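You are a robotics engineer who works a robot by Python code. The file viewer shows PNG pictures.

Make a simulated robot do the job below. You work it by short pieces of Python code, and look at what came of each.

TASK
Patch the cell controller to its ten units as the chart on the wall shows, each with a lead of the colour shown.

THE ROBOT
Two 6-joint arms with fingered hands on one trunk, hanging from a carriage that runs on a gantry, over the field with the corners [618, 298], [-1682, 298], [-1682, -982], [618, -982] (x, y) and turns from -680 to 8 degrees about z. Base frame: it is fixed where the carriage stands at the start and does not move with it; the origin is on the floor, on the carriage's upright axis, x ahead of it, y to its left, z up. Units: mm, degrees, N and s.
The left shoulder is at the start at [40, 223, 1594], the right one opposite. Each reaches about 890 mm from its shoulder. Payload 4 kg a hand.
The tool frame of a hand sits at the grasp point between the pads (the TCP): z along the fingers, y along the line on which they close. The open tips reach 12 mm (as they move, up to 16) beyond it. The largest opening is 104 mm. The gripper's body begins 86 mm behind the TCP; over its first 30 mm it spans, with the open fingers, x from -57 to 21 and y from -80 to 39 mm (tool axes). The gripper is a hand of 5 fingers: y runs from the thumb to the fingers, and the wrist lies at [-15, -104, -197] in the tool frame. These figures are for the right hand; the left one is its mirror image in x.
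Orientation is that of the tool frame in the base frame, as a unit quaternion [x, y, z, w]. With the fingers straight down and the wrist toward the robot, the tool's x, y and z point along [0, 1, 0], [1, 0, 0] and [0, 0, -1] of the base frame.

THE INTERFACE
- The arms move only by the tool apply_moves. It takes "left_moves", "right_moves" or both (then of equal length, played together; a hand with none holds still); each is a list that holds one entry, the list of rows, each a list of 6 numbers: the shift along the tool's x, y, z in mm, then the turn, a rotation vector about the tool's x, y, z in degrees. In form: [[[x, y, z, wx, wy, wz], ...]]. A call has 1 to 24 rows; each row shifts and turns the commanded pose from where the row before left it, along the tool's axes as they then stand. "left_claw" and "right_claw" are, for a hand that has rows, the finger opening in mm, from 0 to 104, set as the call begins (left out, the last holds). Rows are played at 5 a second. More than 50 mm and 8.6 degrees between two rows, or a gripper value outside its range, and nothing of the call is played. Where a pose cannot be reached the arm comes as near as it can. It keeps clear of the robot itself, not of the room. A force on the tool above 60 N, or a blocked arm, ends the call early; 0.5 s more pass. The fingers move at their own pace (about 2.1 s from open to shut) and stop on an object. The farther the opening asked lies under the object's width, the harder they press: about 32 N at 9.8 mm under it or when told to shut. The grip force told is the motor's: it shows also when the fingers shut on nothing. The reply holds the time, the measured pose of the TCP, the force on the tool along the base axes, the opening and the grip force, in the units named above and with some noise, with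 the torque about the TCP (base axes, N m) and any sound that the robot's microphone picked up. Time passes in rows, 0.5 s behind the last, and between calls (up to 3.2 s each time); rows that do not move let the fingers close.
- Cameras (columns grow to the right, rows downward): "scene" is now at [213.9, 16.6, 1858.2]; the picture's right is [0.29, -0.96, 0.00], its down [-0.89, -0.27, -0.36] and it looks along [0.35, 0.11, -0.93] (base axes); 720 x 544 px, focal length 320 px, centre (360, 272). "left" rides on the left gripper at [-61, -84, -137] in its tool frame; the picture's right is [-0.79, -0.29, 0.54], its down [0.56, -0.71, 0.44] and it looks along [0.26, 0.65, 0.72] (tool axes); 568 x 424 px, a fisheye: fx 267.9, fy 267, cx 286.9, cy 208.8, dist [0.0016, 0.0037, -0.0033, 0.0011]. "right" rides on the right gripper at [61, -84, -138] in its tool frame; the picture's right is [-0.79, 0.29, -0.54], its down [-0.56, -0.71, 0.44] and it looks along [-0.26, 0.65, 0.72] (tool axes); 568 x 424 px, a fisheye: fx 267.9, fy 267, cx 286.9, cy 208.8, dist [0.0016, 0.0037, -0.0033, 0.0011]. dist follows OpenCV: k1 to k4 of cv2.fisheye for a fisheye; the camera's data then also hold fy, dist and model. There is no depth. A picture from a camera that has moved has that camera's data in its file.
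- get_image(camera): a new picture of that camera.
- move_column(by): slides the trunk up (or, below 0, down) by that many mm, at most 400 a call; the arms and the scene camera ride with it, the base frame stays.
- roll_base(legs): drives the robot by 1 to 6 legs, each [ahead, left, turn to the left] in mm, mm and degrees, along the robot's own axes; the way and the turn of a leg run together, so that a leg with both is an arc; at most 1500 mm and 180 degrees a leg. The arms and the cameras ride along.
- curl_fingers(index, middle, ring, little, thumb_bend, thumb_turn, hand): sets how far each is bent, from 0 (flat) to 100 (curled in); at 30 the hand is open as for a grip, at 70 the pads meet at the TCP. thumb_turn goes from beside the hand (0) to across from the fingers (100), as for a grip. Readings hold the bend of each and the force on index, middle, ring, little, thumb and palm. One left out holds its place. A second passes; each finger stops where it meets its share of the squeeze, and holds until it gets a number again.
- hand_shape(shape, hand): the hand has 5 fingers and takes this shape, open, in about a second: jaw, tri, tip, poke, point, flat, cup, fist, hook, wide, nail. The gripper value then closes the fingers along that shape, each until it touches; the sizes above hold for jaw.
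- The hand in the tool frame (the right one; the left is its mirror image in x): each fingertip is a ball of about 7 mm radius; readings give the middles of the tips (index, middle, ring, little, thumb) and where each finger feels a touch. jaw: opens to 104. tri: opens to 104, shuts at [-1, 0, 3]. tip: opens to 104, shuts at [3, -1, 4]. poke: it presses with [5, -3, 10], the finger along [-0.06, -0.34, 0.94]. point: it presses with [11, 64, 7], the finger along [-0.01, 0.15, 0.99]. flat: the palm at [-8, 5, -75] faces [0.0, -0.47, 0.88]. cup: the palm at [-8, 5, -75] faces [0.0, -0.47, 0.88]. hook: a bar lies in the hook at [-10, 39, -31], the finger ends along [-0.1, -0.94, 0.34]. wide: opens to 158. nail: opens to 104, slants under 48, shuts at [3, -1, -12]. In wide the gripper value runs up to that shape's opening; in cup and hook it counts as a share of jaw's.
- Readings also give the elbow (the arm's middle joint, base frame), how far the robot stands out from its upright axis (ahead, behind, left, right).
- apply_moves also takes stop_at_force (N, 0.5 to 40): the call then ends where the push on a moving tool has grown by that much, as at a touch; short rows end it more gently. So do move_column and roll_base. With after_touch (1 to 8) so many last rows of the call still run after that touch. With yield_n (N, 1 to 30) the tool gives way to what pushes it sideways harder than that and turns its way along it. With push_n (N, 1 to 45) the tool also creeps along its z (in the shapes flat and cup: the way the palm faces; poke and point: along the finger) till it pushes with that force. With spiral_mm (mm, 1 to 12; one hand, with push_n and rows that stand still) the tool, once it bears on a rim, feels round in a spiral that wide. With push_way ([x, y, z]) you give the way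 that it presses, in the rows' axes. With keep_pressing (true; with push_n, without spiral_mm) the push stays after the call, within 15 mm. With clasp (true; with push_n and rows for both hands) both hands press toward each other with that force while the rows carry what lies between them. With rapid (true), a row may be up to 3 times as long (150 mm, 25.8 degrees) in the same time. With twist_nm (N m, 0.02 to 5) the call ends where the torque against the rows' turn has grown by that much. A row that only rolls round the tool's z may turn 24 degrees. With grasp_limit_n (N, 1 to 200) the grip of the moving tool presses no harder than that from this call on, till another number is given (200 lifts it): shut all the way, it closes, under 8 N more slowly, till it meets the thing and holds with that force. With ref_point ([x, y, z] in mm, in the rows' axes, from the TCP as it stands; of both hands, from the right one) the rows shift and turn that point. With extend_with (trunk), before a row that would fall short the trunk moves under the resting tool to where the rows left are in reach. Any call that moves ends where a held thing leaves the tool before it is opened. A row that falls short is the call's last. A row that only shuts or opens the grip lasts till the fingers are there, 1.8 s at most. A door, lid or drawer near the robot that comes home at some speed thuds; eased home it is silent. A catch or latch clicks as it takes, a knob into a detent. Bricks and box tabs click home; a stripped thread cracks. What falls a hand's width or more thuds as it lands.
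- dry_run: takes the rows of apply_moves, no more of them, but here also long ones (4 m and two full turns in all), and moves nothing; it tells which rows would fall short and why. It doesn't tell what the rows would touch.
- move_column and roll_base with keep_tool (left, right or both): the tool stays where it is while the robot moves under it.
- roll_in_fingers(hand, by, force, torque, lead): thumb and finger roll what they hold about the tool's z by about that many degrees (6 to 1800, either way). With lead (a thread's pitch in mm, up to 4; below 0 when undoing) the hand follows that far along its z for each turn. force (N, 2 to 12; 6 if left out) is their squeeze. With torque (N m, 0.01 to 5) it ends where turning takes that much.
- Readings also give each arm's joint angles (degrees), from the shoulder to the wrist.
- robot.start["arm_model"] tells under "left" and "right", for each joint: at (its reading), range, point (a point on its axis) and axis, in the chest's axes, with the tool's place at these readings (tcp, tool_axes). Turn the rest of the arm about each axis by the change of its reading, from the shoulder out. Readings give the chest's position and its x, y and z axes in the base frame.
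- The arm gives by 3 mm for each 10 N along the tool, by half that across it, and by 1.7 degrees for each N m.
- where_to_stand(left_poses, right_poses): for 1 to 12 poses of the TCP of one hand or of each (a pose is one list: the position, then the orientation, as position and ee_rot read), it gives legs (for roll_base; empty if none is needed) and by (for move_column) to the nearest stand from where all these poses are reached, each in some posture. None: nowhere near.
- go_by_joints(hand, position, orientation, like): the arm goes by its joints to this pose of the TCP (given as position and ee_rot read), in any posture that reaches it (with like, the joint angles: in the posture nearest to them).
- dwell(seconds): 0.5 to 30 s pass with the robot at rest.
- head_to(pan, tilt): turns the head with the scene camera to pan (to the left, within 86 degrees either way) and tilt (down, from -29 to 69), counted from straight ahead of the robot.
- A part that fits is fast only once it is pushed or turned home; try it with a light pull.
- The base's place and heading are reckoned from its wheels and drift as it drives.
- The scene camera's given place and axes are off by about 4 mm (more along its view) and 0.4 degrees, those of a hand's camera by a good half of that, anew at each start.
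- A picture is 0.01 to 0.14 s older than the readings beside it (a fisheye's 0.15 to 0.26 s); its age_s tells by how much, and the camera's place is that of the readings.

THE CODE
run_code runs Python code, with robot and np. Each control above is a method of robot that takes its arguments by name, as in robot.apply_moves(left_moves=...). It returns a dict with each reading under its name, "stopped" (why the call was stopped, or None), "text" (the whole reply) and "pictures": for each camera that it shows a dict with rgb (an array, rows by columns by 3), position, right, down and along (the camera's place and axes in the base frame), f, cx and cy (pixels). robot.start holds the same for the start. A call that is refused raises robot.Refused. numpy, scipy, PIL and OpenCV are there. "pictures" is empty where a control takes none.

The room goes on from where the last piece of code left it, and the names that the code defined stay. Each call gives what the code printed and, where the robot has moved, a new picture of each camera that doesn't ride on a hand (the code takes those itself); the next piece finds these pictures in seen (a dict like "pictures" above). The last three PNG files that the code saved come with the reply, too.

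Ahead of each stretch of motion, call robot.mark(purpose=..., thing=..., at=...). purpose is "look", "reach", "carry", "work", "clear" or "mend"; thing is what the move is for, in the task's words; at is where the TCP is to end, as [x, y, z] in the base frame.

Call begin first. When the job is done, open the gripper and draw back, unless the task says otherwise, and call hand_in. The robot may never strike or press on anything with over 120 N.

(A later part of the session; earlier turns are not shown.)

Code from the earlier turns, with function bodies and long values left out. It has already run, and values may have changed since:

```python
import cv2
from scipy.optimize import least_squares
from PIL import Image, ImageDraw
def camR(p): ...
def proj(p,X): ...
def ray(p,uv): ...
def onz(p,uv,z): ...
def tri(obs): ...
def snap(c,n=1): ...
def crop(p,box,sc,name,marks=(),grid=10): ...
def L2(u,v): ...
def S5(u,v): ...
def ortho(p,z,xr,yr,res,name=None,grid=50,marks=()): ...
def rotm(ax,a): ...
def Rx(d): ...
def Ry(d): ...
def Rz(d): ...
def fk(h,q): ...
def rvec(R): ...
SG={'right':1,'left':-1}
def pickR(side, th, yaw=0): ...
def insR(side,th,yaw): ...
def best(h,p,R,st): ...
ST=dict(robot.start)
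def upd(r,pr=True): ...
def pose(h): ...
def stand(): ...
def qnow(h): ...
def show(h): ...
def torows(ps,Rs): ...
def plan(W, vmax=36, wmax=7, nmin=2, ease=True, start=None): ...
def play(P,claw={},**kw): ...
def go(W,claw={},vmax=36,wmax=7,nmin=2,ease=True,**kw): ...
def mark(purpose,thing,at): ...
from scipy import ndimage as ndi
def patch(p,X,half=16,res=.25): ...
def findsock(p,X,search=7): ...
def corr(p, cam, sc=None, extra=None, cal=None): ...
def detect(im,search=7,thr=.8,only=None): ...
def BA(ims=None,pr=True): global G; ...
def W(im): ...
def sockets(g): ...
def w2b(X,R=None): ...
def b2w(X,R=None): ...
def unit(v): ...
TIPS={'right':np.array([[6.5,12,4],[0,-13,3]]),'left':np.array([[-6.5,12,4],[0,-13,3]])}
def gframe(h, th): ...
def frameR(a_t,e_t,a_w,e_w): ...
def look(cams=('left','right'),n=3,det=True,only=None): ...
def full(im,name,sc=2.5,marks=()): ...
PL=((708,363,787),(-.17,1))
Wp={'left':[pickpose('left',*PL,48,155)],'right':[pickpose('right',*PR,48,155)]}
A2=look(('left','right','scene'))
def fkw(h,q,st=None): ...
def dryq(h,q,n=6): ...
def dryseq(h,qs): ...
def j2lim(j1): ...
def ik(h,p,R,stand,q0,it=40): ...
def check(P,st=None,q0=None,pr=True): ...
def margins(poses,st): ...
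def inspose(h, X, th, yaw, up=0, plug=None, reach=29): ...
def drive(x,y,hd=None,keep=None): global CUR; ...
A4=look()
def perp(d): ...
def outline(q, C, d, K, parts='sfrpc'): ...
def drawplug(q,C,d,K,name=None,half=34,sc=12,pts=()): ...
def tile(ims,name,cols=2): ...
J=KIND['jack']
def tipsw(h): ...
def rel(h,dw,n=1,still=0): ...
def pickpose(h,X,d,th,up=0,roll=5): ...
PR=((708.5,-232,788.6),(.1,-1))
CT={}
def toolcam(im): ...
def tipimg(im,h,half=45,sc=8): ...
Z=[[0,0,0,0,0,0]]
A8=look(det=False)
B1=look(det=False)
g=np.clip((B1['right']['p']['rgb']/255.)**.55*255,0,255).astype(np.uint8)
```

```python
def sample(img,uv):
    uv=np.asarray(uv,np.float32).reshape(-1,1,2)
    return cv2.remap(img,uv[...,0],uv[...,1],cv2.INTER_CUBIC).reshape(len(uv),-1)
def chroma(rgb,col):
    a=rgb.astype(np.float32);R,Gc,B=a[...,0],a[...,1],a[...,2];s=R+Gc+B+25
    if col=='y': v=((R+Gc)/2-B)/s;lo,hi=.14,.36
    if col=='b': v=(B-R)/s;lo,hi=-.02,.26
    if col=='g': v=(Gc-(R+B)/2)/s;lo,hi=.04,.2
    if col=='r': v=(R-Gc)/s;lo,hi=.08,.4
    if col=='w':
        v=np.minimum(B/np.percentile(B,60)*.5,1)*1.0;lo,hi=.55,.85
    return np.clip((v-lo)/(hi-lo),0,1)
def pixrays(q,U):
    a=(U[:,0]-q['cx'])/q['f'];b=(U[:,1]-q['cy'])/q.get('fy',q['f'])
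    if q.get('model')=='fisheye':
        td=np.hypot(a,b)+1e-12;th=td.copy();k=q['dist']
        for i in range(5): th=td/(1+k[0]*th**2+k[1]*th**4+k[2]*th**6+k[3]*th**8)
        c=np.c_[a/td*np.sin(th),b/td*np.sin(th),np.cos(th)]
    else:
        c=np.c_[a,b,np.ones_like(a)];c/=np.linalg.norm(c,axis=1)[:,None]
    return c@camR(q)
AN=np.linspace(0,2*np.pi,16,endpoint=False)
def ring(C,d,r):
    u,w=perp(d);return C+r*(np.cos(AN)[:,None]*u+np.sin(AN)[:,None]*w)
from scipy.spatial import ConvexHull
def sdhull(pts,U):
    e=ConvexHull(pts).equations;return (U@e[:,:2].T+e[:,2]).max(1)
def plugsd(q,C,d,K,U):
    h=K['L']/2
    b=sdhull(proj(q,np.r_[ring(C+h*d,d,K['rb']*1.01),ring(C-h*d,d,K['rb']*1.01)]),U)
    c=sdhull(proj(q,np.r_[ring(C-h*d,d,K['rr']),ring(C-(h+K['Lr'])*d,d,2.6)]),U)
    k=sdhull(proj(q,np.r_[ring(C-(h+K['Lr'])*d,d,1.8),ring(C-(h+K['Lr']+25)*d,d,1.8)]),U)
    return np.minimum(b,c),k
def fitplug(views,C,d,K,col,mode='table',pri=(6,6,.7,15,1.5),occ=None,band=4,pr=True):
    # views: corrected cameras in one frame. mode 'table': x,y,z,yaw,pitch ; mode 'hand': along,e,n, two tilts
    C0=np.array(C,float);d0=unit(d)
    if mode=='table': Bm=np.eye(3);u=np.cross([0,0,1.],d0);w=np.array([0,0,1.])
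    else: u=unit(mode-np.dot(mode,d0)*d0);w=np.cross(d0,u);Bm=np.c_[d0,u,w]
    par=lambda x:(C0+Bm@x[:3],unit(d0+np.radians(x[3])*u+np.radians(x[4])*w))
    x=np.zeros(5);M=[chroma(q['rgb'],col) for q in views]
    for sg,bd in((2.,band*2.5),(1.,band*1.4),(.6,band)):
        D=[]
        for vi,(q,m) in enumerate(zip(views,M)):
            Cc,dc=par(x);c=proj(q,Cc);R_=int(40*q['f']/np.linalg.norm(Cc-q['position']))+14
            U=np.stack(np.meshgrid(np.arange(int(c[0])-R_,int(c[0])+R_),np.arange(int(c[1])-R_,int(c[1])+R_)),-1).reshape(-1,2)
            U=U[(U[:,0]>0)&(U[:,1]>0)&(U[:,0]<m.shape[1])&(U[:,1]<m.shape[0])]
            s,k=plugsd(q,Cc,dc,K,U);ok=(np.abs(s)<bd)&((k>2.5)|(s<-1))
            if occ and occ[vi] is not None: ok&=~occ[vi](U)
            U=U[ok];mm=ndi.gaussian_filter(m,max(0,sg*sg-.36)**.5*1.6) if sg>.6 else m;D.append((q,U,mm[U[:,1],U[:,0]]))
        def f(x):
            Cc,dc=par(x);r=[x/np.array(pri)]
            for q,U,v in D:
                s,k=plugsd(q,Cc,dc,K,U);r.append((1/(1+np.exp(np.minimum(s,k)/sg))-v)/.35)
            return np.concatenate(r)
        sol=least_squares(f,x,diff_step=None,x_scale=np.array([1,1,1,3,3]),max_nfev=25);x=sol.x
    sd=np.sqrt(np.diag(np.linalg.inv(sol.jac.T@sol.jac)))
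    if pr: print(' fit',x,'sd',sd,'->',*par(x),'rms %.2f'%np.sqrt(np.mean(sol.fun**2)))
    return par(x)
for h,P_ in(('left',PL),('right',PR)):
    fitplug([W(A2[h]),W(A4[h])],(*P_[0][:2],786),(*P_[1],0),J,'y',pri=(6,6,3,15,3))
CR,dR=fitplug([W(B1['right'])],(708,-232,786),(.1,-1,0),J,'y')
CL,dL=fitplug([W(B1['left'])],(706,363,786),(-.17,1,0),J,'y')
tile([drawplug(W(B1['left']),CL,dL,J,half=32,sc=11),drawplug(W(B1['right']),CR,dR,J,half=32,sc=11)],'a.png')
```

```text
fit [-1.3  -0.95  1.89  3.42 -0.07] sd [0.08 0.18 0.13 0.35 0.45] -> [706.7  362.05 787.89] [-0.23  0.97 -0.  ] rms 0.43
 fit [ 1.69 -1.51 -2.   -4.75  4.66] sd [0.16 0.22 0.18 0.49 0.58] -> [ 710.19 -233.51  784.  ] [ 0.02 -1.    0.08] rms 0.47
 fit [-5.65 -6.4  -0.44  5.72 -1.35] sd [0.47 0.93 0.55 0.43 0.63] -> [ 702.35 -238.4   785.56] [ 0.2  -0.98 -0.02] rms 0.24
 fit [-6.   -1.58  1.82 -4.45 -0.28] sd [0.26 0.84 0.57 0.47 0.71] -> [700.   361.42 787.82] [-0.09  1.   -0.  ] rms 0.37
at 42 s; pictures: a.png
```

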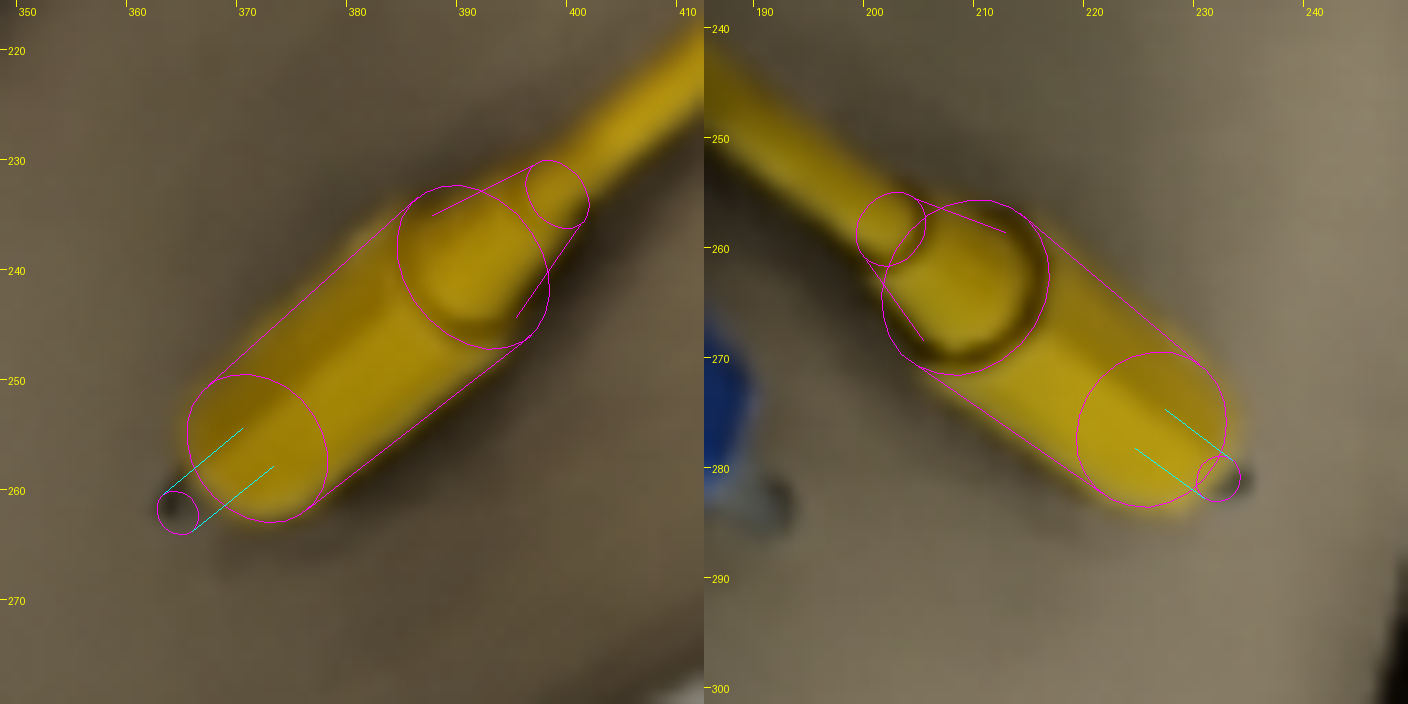

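```python
TIPS_TIP={k:v.copy() for k,v in TIPS.items()}
TIPS={'right':np.array([[6,11,-12.6],[1.2,-13.5,-13.3]]),'left':np.array([[-6,11,-12.6],[-1.2,-13.5,-13.3]])}
CR=np.array([702.8,-235.5,786]);dR=unit([.18,-1,0])
tgt=CR-2*dR;tgt[2]=789.5
mark('mend','yellow lead',pickpose('right',tgt,dR,46,0,3)[0])
go({'right':[pickpose('right',tgt,dR,46,14,3),pickpose('right',tgt,dR,46,3.5,3)]},vmax=14,wmax=4)
show('right');print(tipsw('right'))
def downway(h): return [float(v) for v in pose(h)[1].T@np.array([0,0,-1.])]
r=upd(robot.apply_moves(right_moves=[Z*8],push_n=3,push_way=downway('right')))
show('right');print(tipsw('right'),ST['right_ft_torque'],ST.get('right_mean force'),ST['right_fingertips'])
B2=look(('right',),det=False)
r=upd(robot.apply_moves(right_moves=[Z*8],right_claw=0,grasp_limit_n=5,push_n=3,push_way=downway('right')))
show('right');print(tipsw('right'),ST['right_ft_torque'],ST.get('right_mean force'),ST['right_fingertips'])
B3=look(('right',),det=False)
tile([tipimg(B2['right'],'right',45,8),tipimg(B3['right'],'right',45,8)],'a.png')
```

```text
chk right rows 6 err 0.0 margin 1.4 dq 3 minq6 37 [ 14.07  -5.81  50.17 -80.59 -36.85  39.47]
t 43.6 stopped None right joints allow a turn about the tool's z of: [40.0, -100.0]
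right p [703.0, -248.6, 786.1] F [0.2, 0.8, 0.4] w 19.5 gf 0.1 ff [0.0, 0.0, 0.0, 0.0, 0.0, 0.1] q [ 14.   -5.6  50.1 -80.8 -36.9  40. ]
[[ 719.28 -234.22  792.13]
 [ 684.97 -239.01  792.46]]
t 45.3 stopped None right joints allow a turn about the tool's z of: [40.0, -100.0]
right p [702.4, -247.2, 783.8] F [-0.5, 0.0, 2.8] w 20.5 gf 0.0 ff [3.0, 0.0, 0.0, 0.1, 0.1, 0.0] q [ 14.3  -5.3  48.8 -82.  -36.6  41.8]
[[ 718.71 -232.86  789.85]
 [ 684.38 -237.56  790.14]] [0.06, 0.0, -0.02] [0.02, -0.24, 1.64] [[6.3, 15.9, -12.7], [-9.4, -3.6, -46.9], [-26.8, -6.8, -54.6], [-42.1, -10.3, -61.9], [1.5, -18.4, -13.6]]
t 47.9 stopped None right joints allow a turn about the tool's z of: [40.0, -100.0]
right p [702.4, -246.9, 783.3] F [1.5, 0.3, 3.1] w 9.6 gf 5.1 ff [5.5, 0.0, 0.0, 0.0, 2.8, 0.0] q [ 14.3  -5.3  48.7 -82.  -36.6  41.8]
[[ 712.49 -232.35  788.7 ]
 [ 690.73 -235.92  791.49]] [0.04, -0.05, 0.06] [0.93, 0.2, 2.71] [[6.7, 9.7, -13.1], [-10.1, -3.2, -57.2], [-27.0, -5.2, -64.2], [-42.9, -7.5, -68.6], [1.4, -11.8, -15.1]]
at 48 s; pictures: scene, a.png
```

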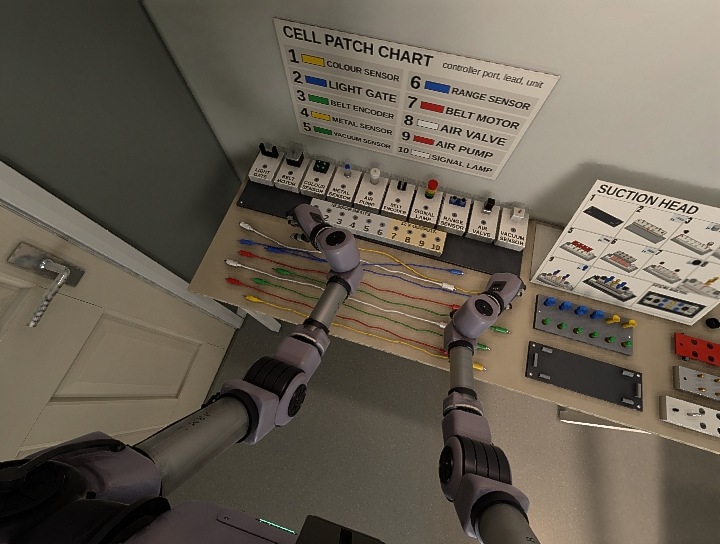

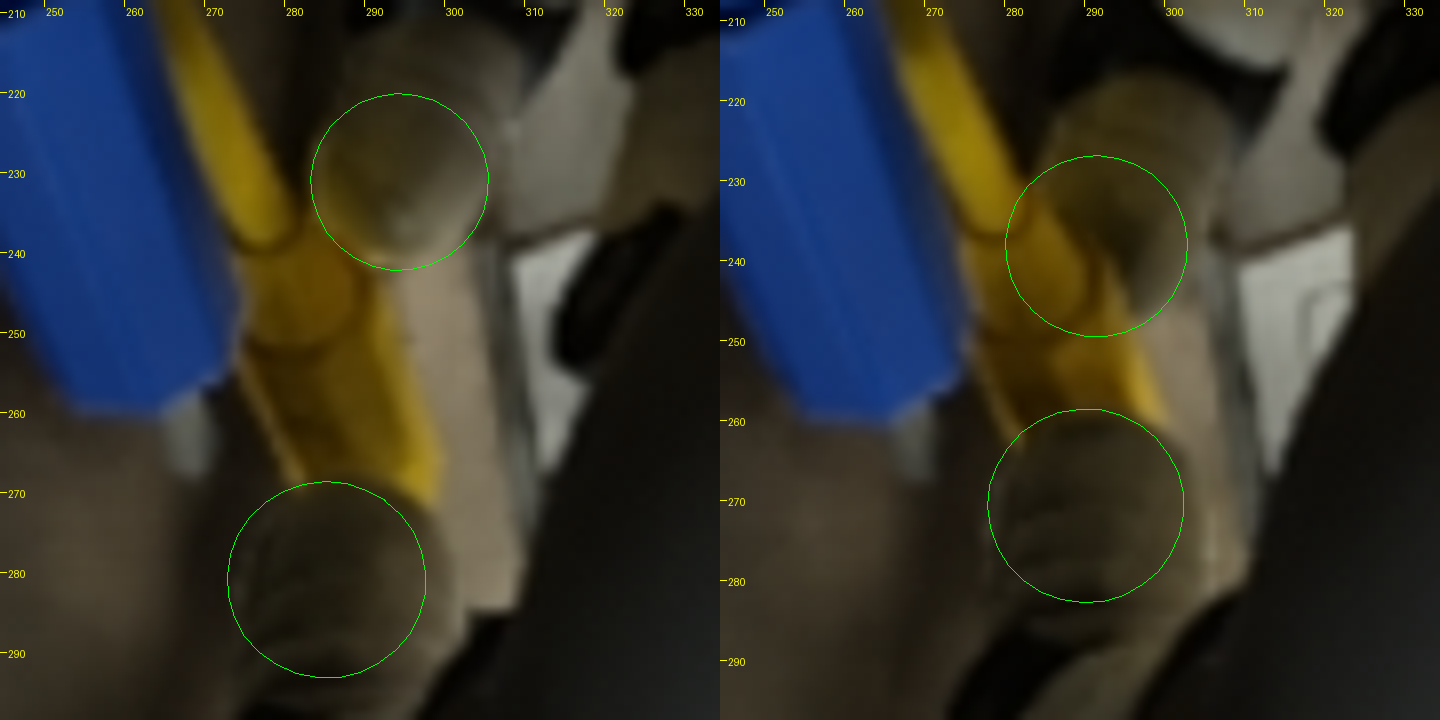

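```python
mark('carry','yellow lead',pose('right')[0]+[0,0,16])
r=upd(robot.apply_moves(right_moves=[rel('right',(0,0,16),3,1)]))
show('right');print(tipsw('right'),ST['right_fingertips'])
B4=look(('right',),det=False)
tile([tipimg(B3['right'],'right',45,8),tipimg(B4['right'],'right',45,8)],'a.png')
```

```text
t 49.0 stopped None right joints allow a turn about the tool's z of: [50.0, -110.0]
right p [701.4, -247.9, 795.6] F [0.3, -0.5, 0.2] w 9.0 gf 3.3 ff [1.9, 0.0, 0.0, 0.0, 1.8, 0.0] q [ 13.   -6.   53.5 -78.1 -37.5  36. ]
[[ 711.54 -234.13  800.19]
 [ 688.86 -238.47  802.67]] [[6.7, 9.6, -12.0], [-10.4, -3.3, -54.9], [-27.8, -6.3, -62.1], [-42.4, -9.2, -66.6], [1.1, -12.9, -13.3]]
at 49 s; pictures: scene, a.png
```

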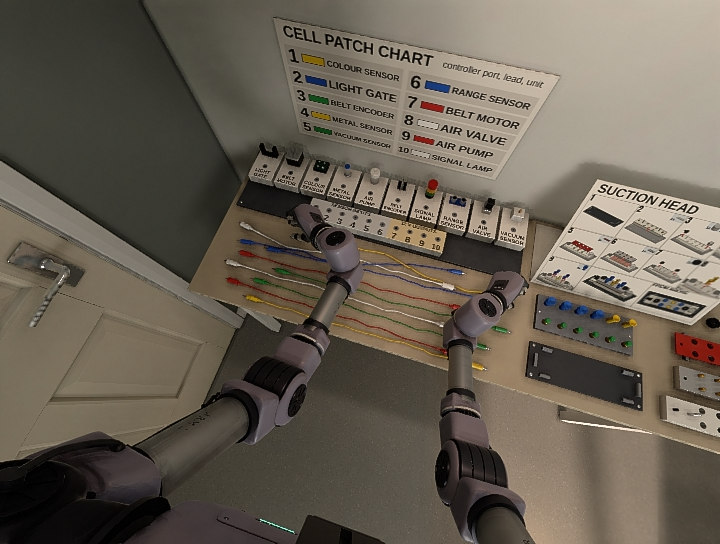

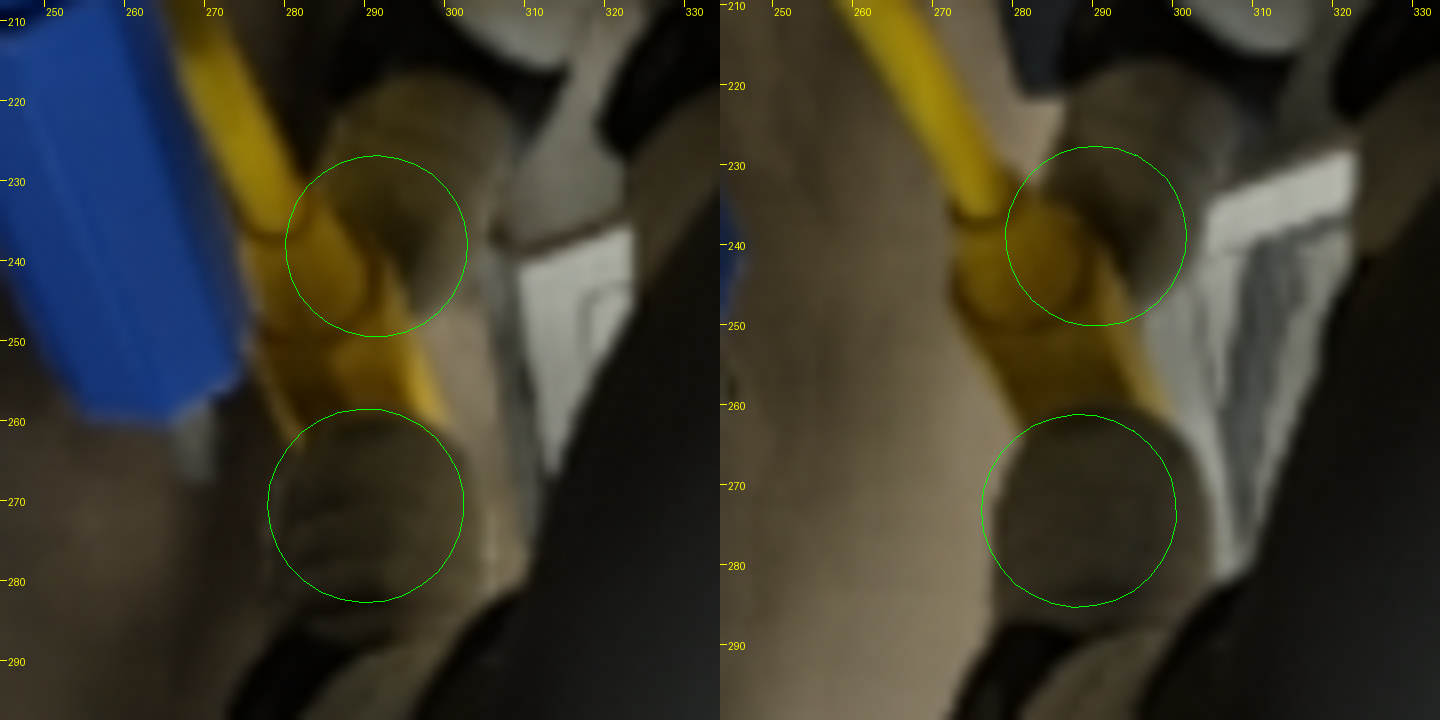

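```python
r=upd(robot.apply_moves(right_moves=[Z*5],right_claw=0,grasp_limit_n=12))
show('right');print(tipsw('right'),ST['right_fingertips'])
B5=look(('right',),det=False)
tile([tipimg(B4['right'],'right',45,8),tipimg(B5['right'],'right',45,8)],'a.png')
```

```text
t 50.1 stopped None right joints allow a turn about the tool's z of: [50.0, -110.0]
right p [701.4, -248.0, 795.8] F [0.4, 0.5, -0.6] w 6.0 gf 5.5 ff [4.9, 0.0, 0.0, 0.0, 4.2, 0.0] q [ 13.   -6.   53.5 -78.1 -37.5  36. ]
[[ 711.54 -234.23  800.39]
 [ 689.84 -239.21  804.4 ]] [[6.7, 9.6, -12.0], [-10.0, -2.0, -56.7], [-27.4, -5.0, -63.9], [-42.4, -7.1, -70.3], [-0.4, -11.8, -13.8]]
at 50 s; pictures: scene, a.png
```

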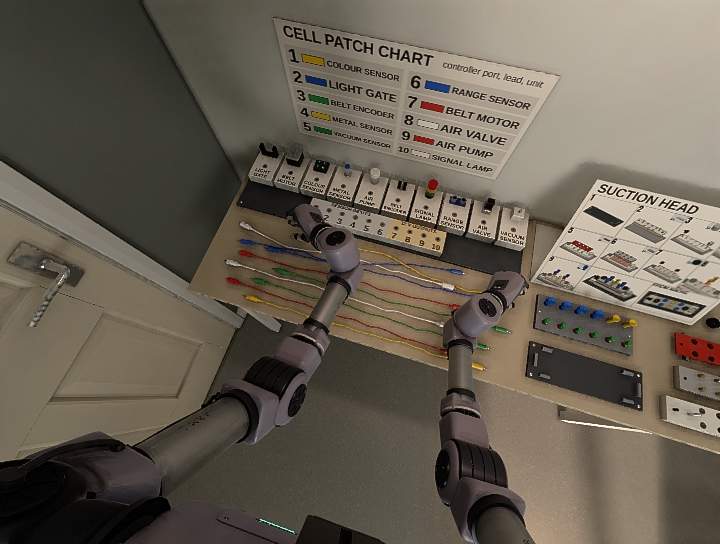

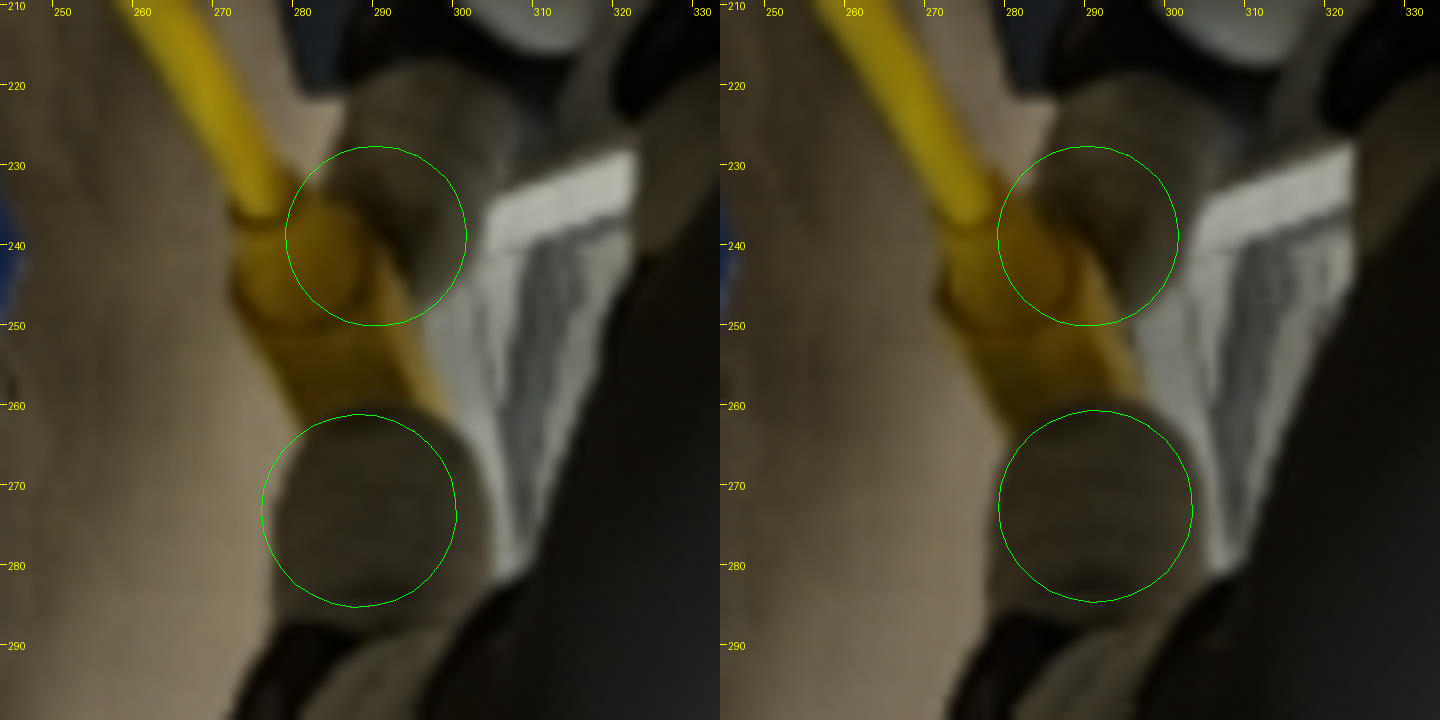

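```python
CL=np.array([700.3,362,786]);dL=unit([-.1,1,0])
tgt=CL-2*dL;tgt[2]=789.5
mark('mend','yellow lead',pickpose('left',tgt,dL,46,0,-2)[0])
upd(robot.hand_shape(shape='nail',hand='left'))
show('right')
P=plan({'left':[pickpose('left',tgt,dL,46,50,-2)]},nmin=6)
check(P);play(P,claw={'left':19})
show('left')
if ST['left_gripper_width']>22: upd(robot.dwell(seconds=.6))
go({'left':[pickpose('left',tgt,dL,46,15,-2),pickpose('left',tgt,dL,46,3.5,-2)]},vmax=14,wmax=4,stop_at_force=3)
show('left');print(tipsw('left'),ST['left_fingertips']);show('right')
B6=look(det=False)
tile([tipimg(B6['left'],'left',45,8),tipimg(B6['right'],'right',45,8)],'a.png')
```

```text
t 51.0 stopped None 
right p [701.4, -248.0, 795.7] F [0.6, 0.6, -1.4] w 6.0 gf 5.0 ff [4.9, 0.0, 0.0, 0.0, 4.3, 0.0] q [ 13.   -6.   53.5 -78.1 -37.5  36. ]
 chk left rows 6 err 0.0 margin 1.1 dq 2 minq6 52 [ 16.61  -8.44  53.35 -80.43 -52.2   44.84]
t 52.9 stopped None left joints allow a turn about the tool's z of: [120.0, -40.0]
left p [699.7, 372.7, 832.0] F [0.1, -0.2, -0.7] w 27.8 gf 0.1 ff [0.0, 0.0, 0.1, 0.0, 0.0, 0.0] q [ 16.8  -8.3  52.7 -80.7 -52.3  45.5]
t 53.7 stopped None 
 chk left rows 6 err 0.0 margin 3.4 dq 3 minq6 50 [ 20.11  -6.74  39.03 -87.52 -50.22  58.59]
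t 56.1 stopped None left joints allow a turn about the tool's z of: [110.0, -20.0]
left p [697.9, 371.9, 788.2] F [0.1, -1.0, 0.3] w 17.1 gf 0.0 ff [0.1, 0.0, 0.0, 0.0, 0.0, 0.1] q [ 19.6  -6.7  39.7 -87.6 -50.   58.3]
[[716.78 362.   794.94]
 [683.04 358.56 793.82]] [[-6.8, 16.2, -12.0], [9.3, -4.1, -47.0], [25.5, -6.6, -55.7], [41.8, -10.2, -62.4], [-0.4, -17.1, -13.3]]
right p [701.5, -248.0, 795.8] F [0.4, 0.3, 0.6] w 5.7 gf 5.5 ff [4.1, 0.1, 0.1, 0.1, 4.1, 0.1] q [ 13.   -6.   53.5 -78.1 -37.5  36.1]
at 56 s; pictures: scene, a.png
```

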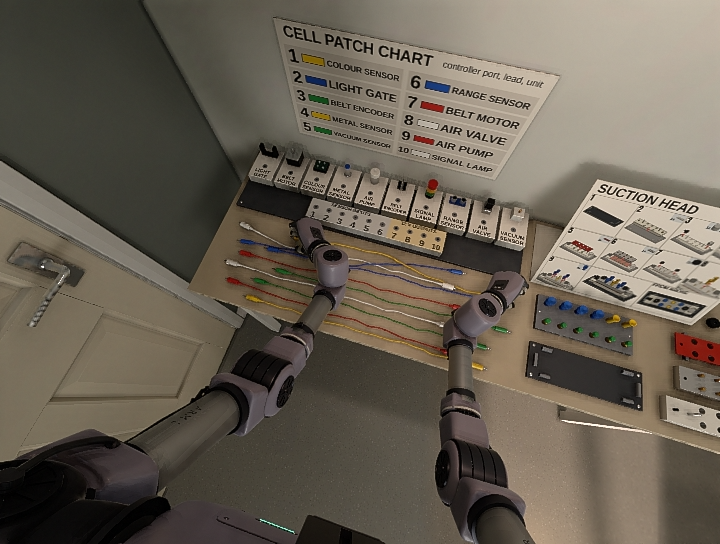

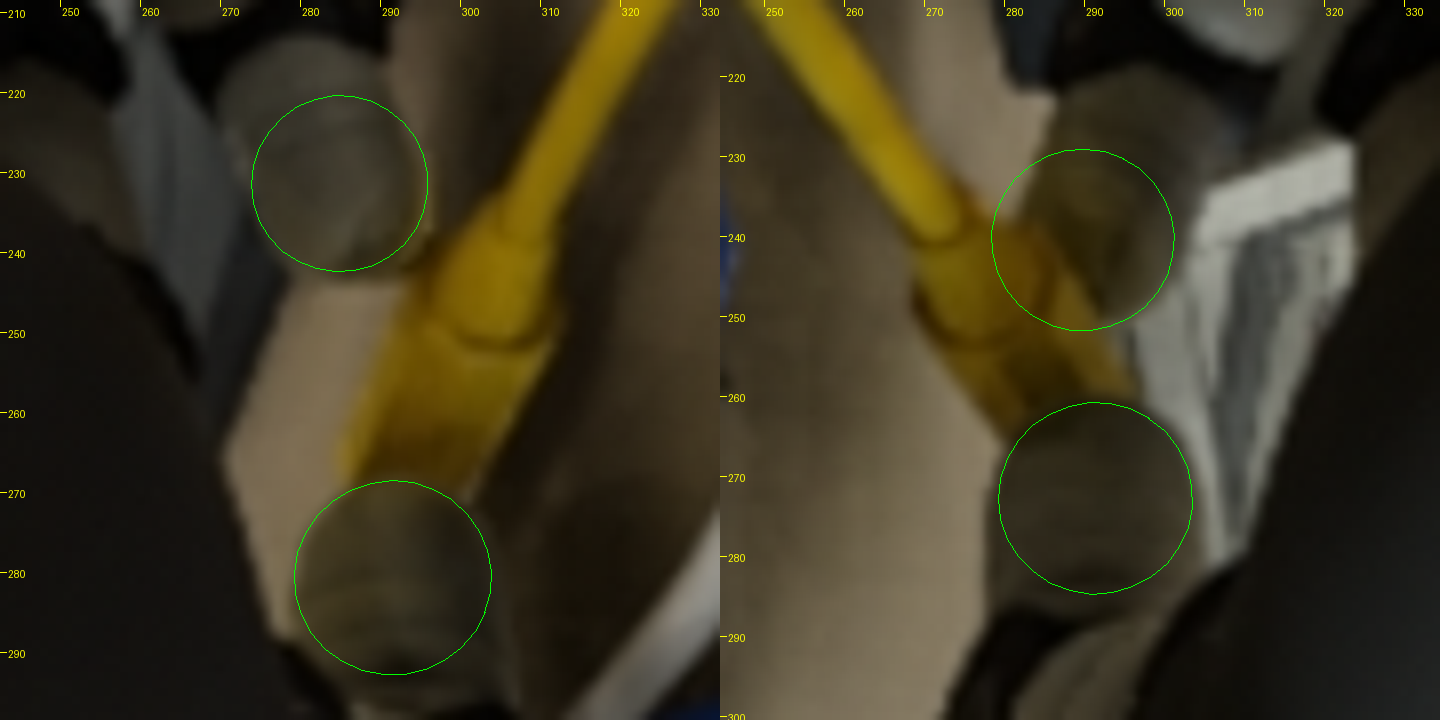

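```python
def thumbocc(im,h):
    q=toolcam(im);t=im['tips'][h][4]
    pts=np.concatenate([proj(q,ring(t+o,unit(t-q['position']),8.6)) for o in(np.zeros(3),np.array([0,-14,-10.]))])
    return lambda U: sdhull(pts,U)<1.5
def inhand(im,h,K,col,C=None,d=None,pr=True,pri=(2.5,.7,3,8,12)):
    c,a,e=gframe(h,46);T=im['tips'][h][[0,4]]
    C=T.mean(0)+2*a if C is None else C;d=a if d is None else d
    C,d=fitplug([toolcam(im)],C,d,K,col,mode=e,pri=pri,occ=[thumbocc(im,h)],pr=False)
    n=np.cross(a,e)*-SG[h];n=n if n[2]>0 else -n;m=T.mean(0);o=m-C;o-=np.dot(o,d)*d
    if pr: print(' inhand C',C,'d',d,'along %.1f'%np.dot(C-m,d),'below tips %.1f'%(-o@n),'e off %.1f'%(-o@e),'tilt n %.1f e %.1f'%(np.degrees(d@n),np.degrees(d@e)))
    return C,d
I=[]
for B in(B3,B4,B5,B6):
    C,d=inhand(B['right'],'right',J,'y');I.append(drawplug(toolcam(B['right']),C,d,J,half=28,sc=12))
tile(I,'a.png')
```

```text
Traceback (most recent call last):
  File "code33", line 15, in <module>
    C,d=inhand(B['right'],'right',J,'y');I.append(drawplug(toolcam(B['right']),C,d,J,half=28,sc=12))
        ~~~~~~^^^^^^^^^^^^^^^^^^^^^^^^^^
  File "code33", line 9, in inhand
    C,d=fitplug([toolcam(im)],C,d,K,col,mode=e,pri=pri,occ=[thumbocc(im,h)],pr=False)
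        ~~~~~~~^^^^^^^^^^^^^^^^^^^^^^^^^^^^^^^^^^^^^^^^^^^^^^^^^^^^^^^^^^^^^^^^^^^^^^
  File "code28", line 38, in fitplug
    if mode=='table': Bm=np.eye(3);u=np.cross([0,0,1.],d0);w=np.array([0,0,1.])
       ^^^^^^^^^^^^^
ValueError: The truth value of an array with more than one element is ambiguous. Use a.any() or a.all()
at 56 s; pictures: none, as the robot has not moved
```

```python
def fitplug(views,C,d,K,col,mode='table',pri=(6,6,.7,15,1.5),occ=None,band=4,pr=True):
    C0=np.array(C,float);d0=unit(d)
    if isinstance(mode,str): Bm=np.eye(3);u=np.cross([0,0,1.],d0);w=np.array([0,0,1.])
    else: u=unit(mode-np.dot(mode,d0)*d0);w=np.cross(d0,u);Bm=np.c_[d0,u,w]
    par=lambda x:(C0+Bm@x[:3],unit(d0+np.radians(x[3])*u+np.radians(x[4])*w))
    x=np.zeros(5);M=[chroma(q['rgb'],col) for q in views]
    for sg,bd in((1.5,band*2),(1.,band*1.3),(.6,band)):
        D=[]
        for vi,(q,m) in enumerate(zip(views,M)):
            Cc,dc=par(x);c=proj(q,Cc);R_=int(40*q['f']/np.linalg.norm(Cc-q['position']))+14
            U=np.stack(np.meshgrid(np.arange(int(c[0])-R_,int(c[0])+R_),np.arange(int(c[1])-R_,int(c[1])+R_)),-1).reshape(-1,2)
            U=U[(U[:,0]>0)&(U[:,1]>0)&(U[:,0]<m.shape[1])&(U[:,1]<m.shape[0])]
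            s,k=plugsd(q,Cc,dc,K,U);ok=(np.abs(s)<bd)&((k>2.5)|(s<-1))
            if occ and occ[vi] is not None: ok&=~occ[vi](U)
            U=U[ok];mm=ndi.gaussian_filter(m,max(0,sg*sg-.36)**.5*1.6) if sg>.6 else m;D.append((q,U,mm[U[:,1],U[:,0]]))
        def f(x):
            Cc,dc=par(x);r=[x/np.array(pri)]
            for q,U,v in D:
                s,k=plugsd(q,Cc,dc,K,U);r.append((1/(1+np.exp(np.minimum(s,k)/sg))-v)/.7)
            return np.concatenate(r)
        sol=least_squares(f,x,x_scale=np.array([1,1,1,3,3]),max_nfev=25);x=sol.x
    sd=np.sqrt(np.diag(np.linalg.inv(sol.jac.T@sol.jac)))
    if pr: print(' fit',x,'sd',sd,'->',*par(x),'rms %.2f'%np.sqrt(np.mean(sol.fun**2)))
    return par(x)
I=[]
for B in(B3,B4,B5,B6):
    C,d=inhand(B['right'],'right',J,'y');I.append(drawplug(toolcam(B['right']),C,d,J,half=28,sc=12))
tile(I,'a.png')
```

```text
inhand C [  4.29  -0.42 -11.5 ] d [-0.77 -0.12  0.63] along 1.4 below tips 2.0 e off 1.1 tilt n -4.5 e -13.9
 inhand C [  5.62  -1.11 -11.15] d [-0.64  0.16  0.75] along 0.1 below tips 2.2 e off 0.9 tilt n 2.5 e 2.9
 inhand C [  5.38  -1.03 -10.41] d [-0.66  0.15  0.74] along 0.4 below tips 3.3 e off 0.6 tilt n 1.4 e 2.6
 inhand C [  6.95  -2.39 -11.24] d [-0.62  0.26  0.74] along -1.0 below tips 4.0 e off 0.4 tilt n 1.9 e 9.2
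at 56 s; pictures: a.png
```

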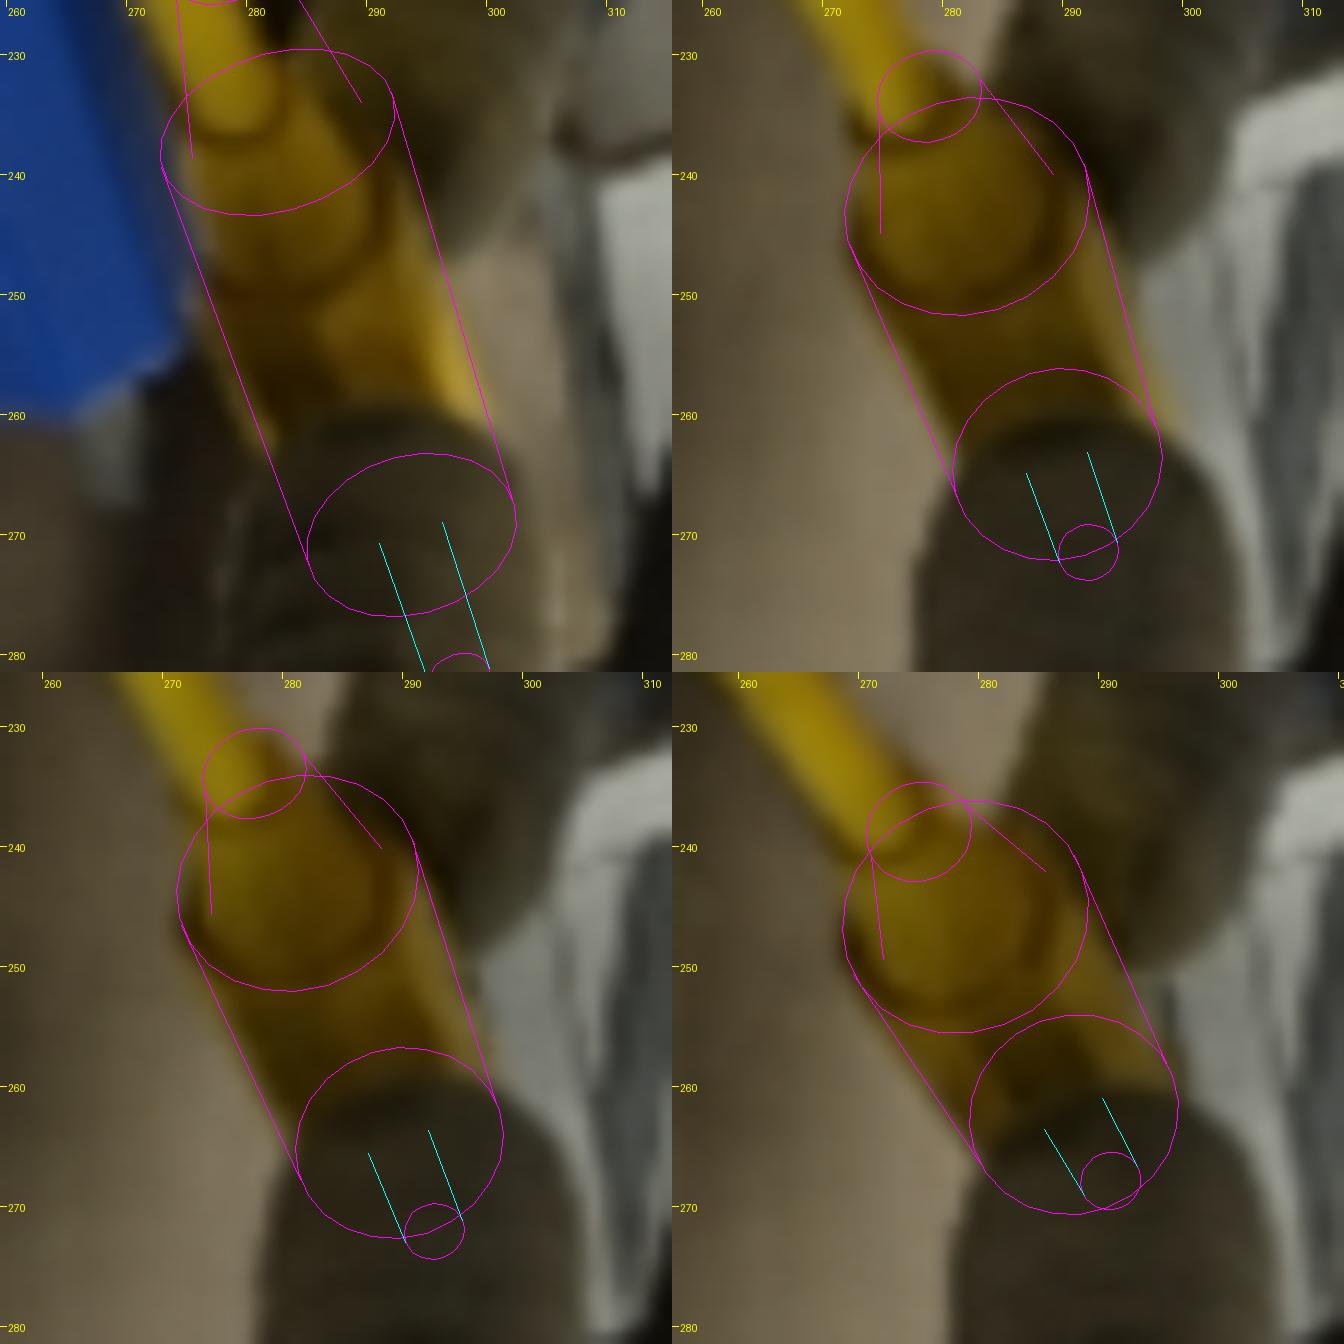

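```python
tR=np.array([701,-235,789.5])
mark('mend','yellow lead',pickpose('right',tR,dR,46,1,-2)[0])
go({'right':[pickpose('right',tR,dR,46,2,1)]},vmax=6)
go({'right':[pickpose('right',tR,dR,46,2.5,-2)]},claw={'right':19},nmin=3)
show('right');print(tipsw('right'))
mark('mend','yellow lead',pose('left')[0]-[0,0,4])
r=upd(robot.apply_moves(left_moves=[Z*8],push_n=5,push_way=downway('left')))
show('left');print(tipsw('left'),ST['left_ft_torque'],ST.get('left_mean force'),ST['left_fingertips'])
B7=look(det=False)
r=upd(robot.apply_moves(left_moves=[Z*8],left_claw=0,grasp_limit_n=5,push_n=5,push_way=downway('left')))
show('left');print(tipsw('left'),ST['left_ft_torque'],ST.get('left_mean force'),ST['left_fingertips'])
B8=look(('left',),det=False)
C,d=inhand(B8['left'],'left',J,'y')
tile([tipimg(B7['left'],'left',45,7),tipimg(B7['right'],'right',45,7),tipimg(B8['left'],'left',45,7),drawplug(toolcam(B8['left']),C,d,J,half=28,sc=11)],'a.png')
```

```text
chk right rows 4 err 0.0 margin 5.1 dq 3 minq6 36 [ 13.25  -5.22  50.23 -83.52 -35.73  43.84]
t 57.2 stopped None right joints allow a turn about the tool's z of: [40.0, -110.0]
 chk right rows 3 err 0.0 margin 6.0 dq 3 minq6 35 [ 12.39  -4.56  50.29 -87.97 -34.55  50.23]
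t 58.3 stopped None right joints allow a turn about the tool's z of: [40.0, -10.0]
right p [702.0, -245.6, 785.5] F [0.6, 0.3, -0.9] w 15.3 gf 0.1 ff [0.0, 0.0, 0.0, 0.1, 0.1, 0.0] q [ 12.1  -4.4  50.4 -88.8 -34.3  51.3]
[[ 717.   -230.81  791.77]
 [ 684.15 -238.07  791.08]]
t 60.4 stopped None left joints allow a turn about the tool's z of: [100.0, -20.0]
left p [699.6, 371.1, 782.6] F [-1.9, -1.8, 8.1] w 18.8 gf 0.0 ff [0.0, 0.0, 0.1, 0.1, 0.4, 0.0] q [ 20.6  -6.6  37.4 -88.3 -49.9  60. ]
[[718.55 361.27 789.28]
 [684.35 357.69 788.58]] [-0.09, 0.22, 0.07] [-0.49, -0.87, 3.56] [[-6.8, 16.2, -12.0], [9.3, -4.1, -47.0], [25.5, -6.6, -55.7], [41.8, -10.2, -62.4], [-0.1, -17.5, -13.5]]
t 62.6 stopped None left joints allow a turn about the tool's z of: [100.0, -20.0]
left p [700.4, 372.6, 782.1] F [-2.1, 0.7, 6.0] w 5.7 gf 5.3 ff [8.1, 0.0, 0.1, 0.1, 4.9, 0.1] q [ 20.4  -6.5  37.6 -88.5 -49.8  60.2]
[[710.59 361.24 786.58]
 [689.26 361.03 789.24]] [-0.05, 0.03, -0.03] [-0.38, -0.01, 4.73] [[-6.9, 7.1, -11.4], [10.1, -3.1, -56.1], [26.8, -5.8, -62.0], [42.6, -8.7, -69.1], [0.8, -12.9, -13.1]]
 inhand C [-2.22 -3.71 -7.25] d [0.67 0.11 0.73] along 4.1 below tips 2.9 e off -0.8 tilt n 1.0 e -0.1
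at 63 s; pictures: scene, a.png
```

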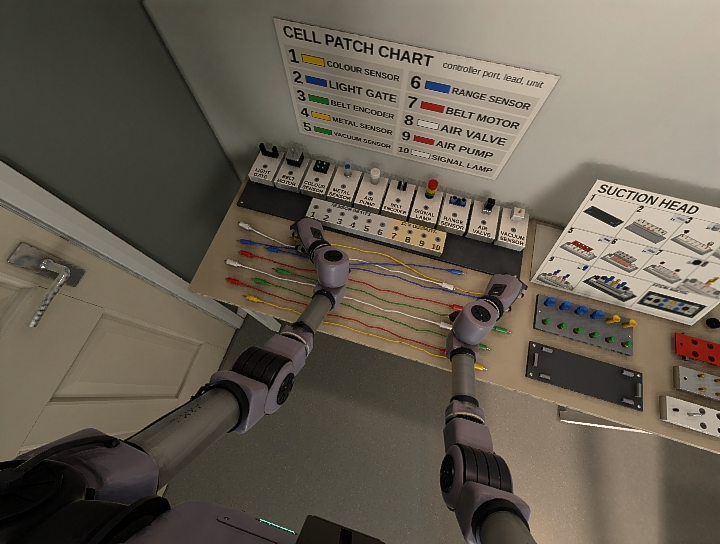

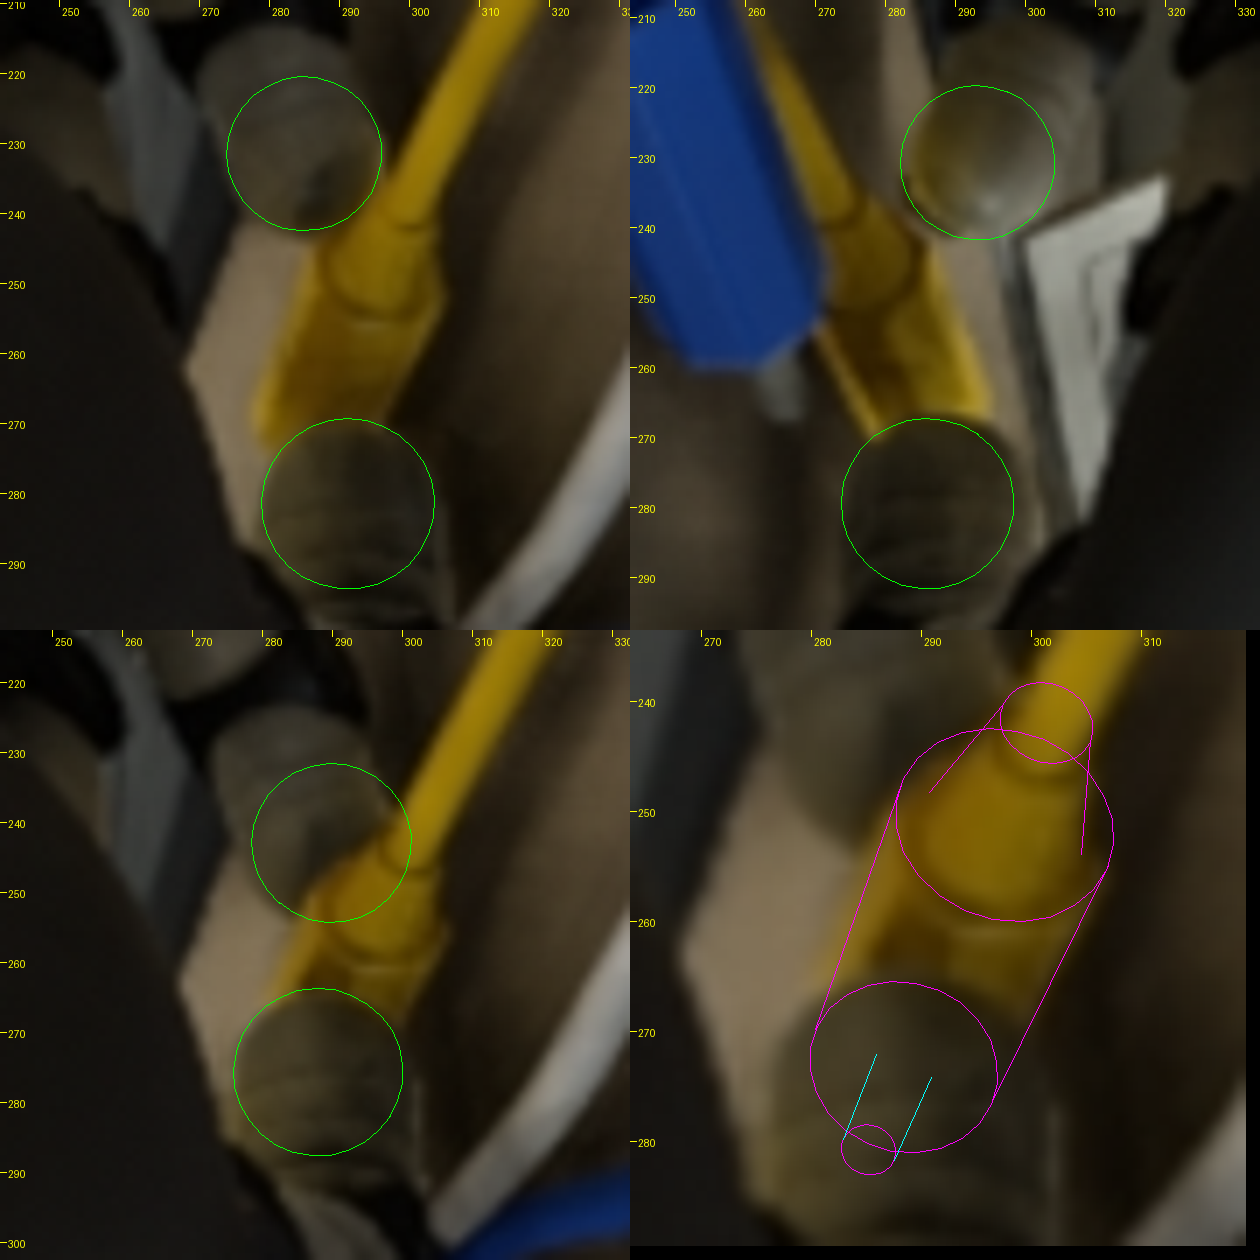

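```python
mark('carry','yellow lead',pose('left')[0]+[0,0,12])
r=upd(robot.apply_moves(left_moves=[rel('left',(0,0,14),3,1)]))
show('left');print(tipsw('left'),ST['left_fingertips'])
B9=look(('left',),det=False)
C,d=inhand(B9['left'],'left',J,'y')
upd(robot.dwell(seconds=2));show('left');print(ST['left_fingertips'])
B10=look(('left',),det=False)
C2,d2=inhand(B10['left'],'left',J,'y')
tile([tipimg(B9['left'],'left',45,7),tipimg(B10['left'],'left',45,7),drawplug(toolcam(B9['left']),C,d,J,half=28,sc=11),drawplug(toolcam(B10['left']),C2,d2,J,half=28,sc=11)],'a.png')
```

```text
t 63.6 stopped None left joints allow a turn about the tool's z of: [110.0, -30.0]
left p [699.3, 371.8, 794.7] F [-0.3, -0.4, -0.1] w 5.6 gf 3.0 ff [3.9, 0.0, 0.0, 0.0, 3.7, 0.0] q [ 18.9  -7.   42.2 -86.3 -50.2  55.9]
[[709.82 359.86 799.29]
 [688.69 360.49 801.11]] [[-7.3, 7.3, -11.9], [9.4, -3.5, -54.6], [26.3, -5.9, -62.5], [42.1, -8.3, -67.7], [0.3, -12.5, -12.4]]
 inhand C [-2.5  -2.99 -7.17] d [0.67 0.16 0.72] along 4.2 below tips 2.8 e off -0.6 tilt n 0.4 e 2.6
t 65.6 stopped None 
left p [699.5, 371.7, 794.6] F [0.0, 1.1, 0.2] w 5.6 gf 3.0 ff [3.9, 0.1, 0.1, 0.0, 3.7, 0.0] q [ 19.   -7.   42.1 -86.3 -50.2  56. ]
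[[-7.3, 7.3, -11.9], [9.4, -3.5, -54.6], [26.1, -6.1, -60.9], [41.7, -8.7, -66.5], [0.3, -12.5, -12.4]]
 inhand C [-2.13 -2.91 -7.01] d [0.68 0.16 0.71] along 4.6 below tips 2.7 e off -0.6 tilt n -0.5 e 2.4
at 66 s; pictures: scene, a.png
```

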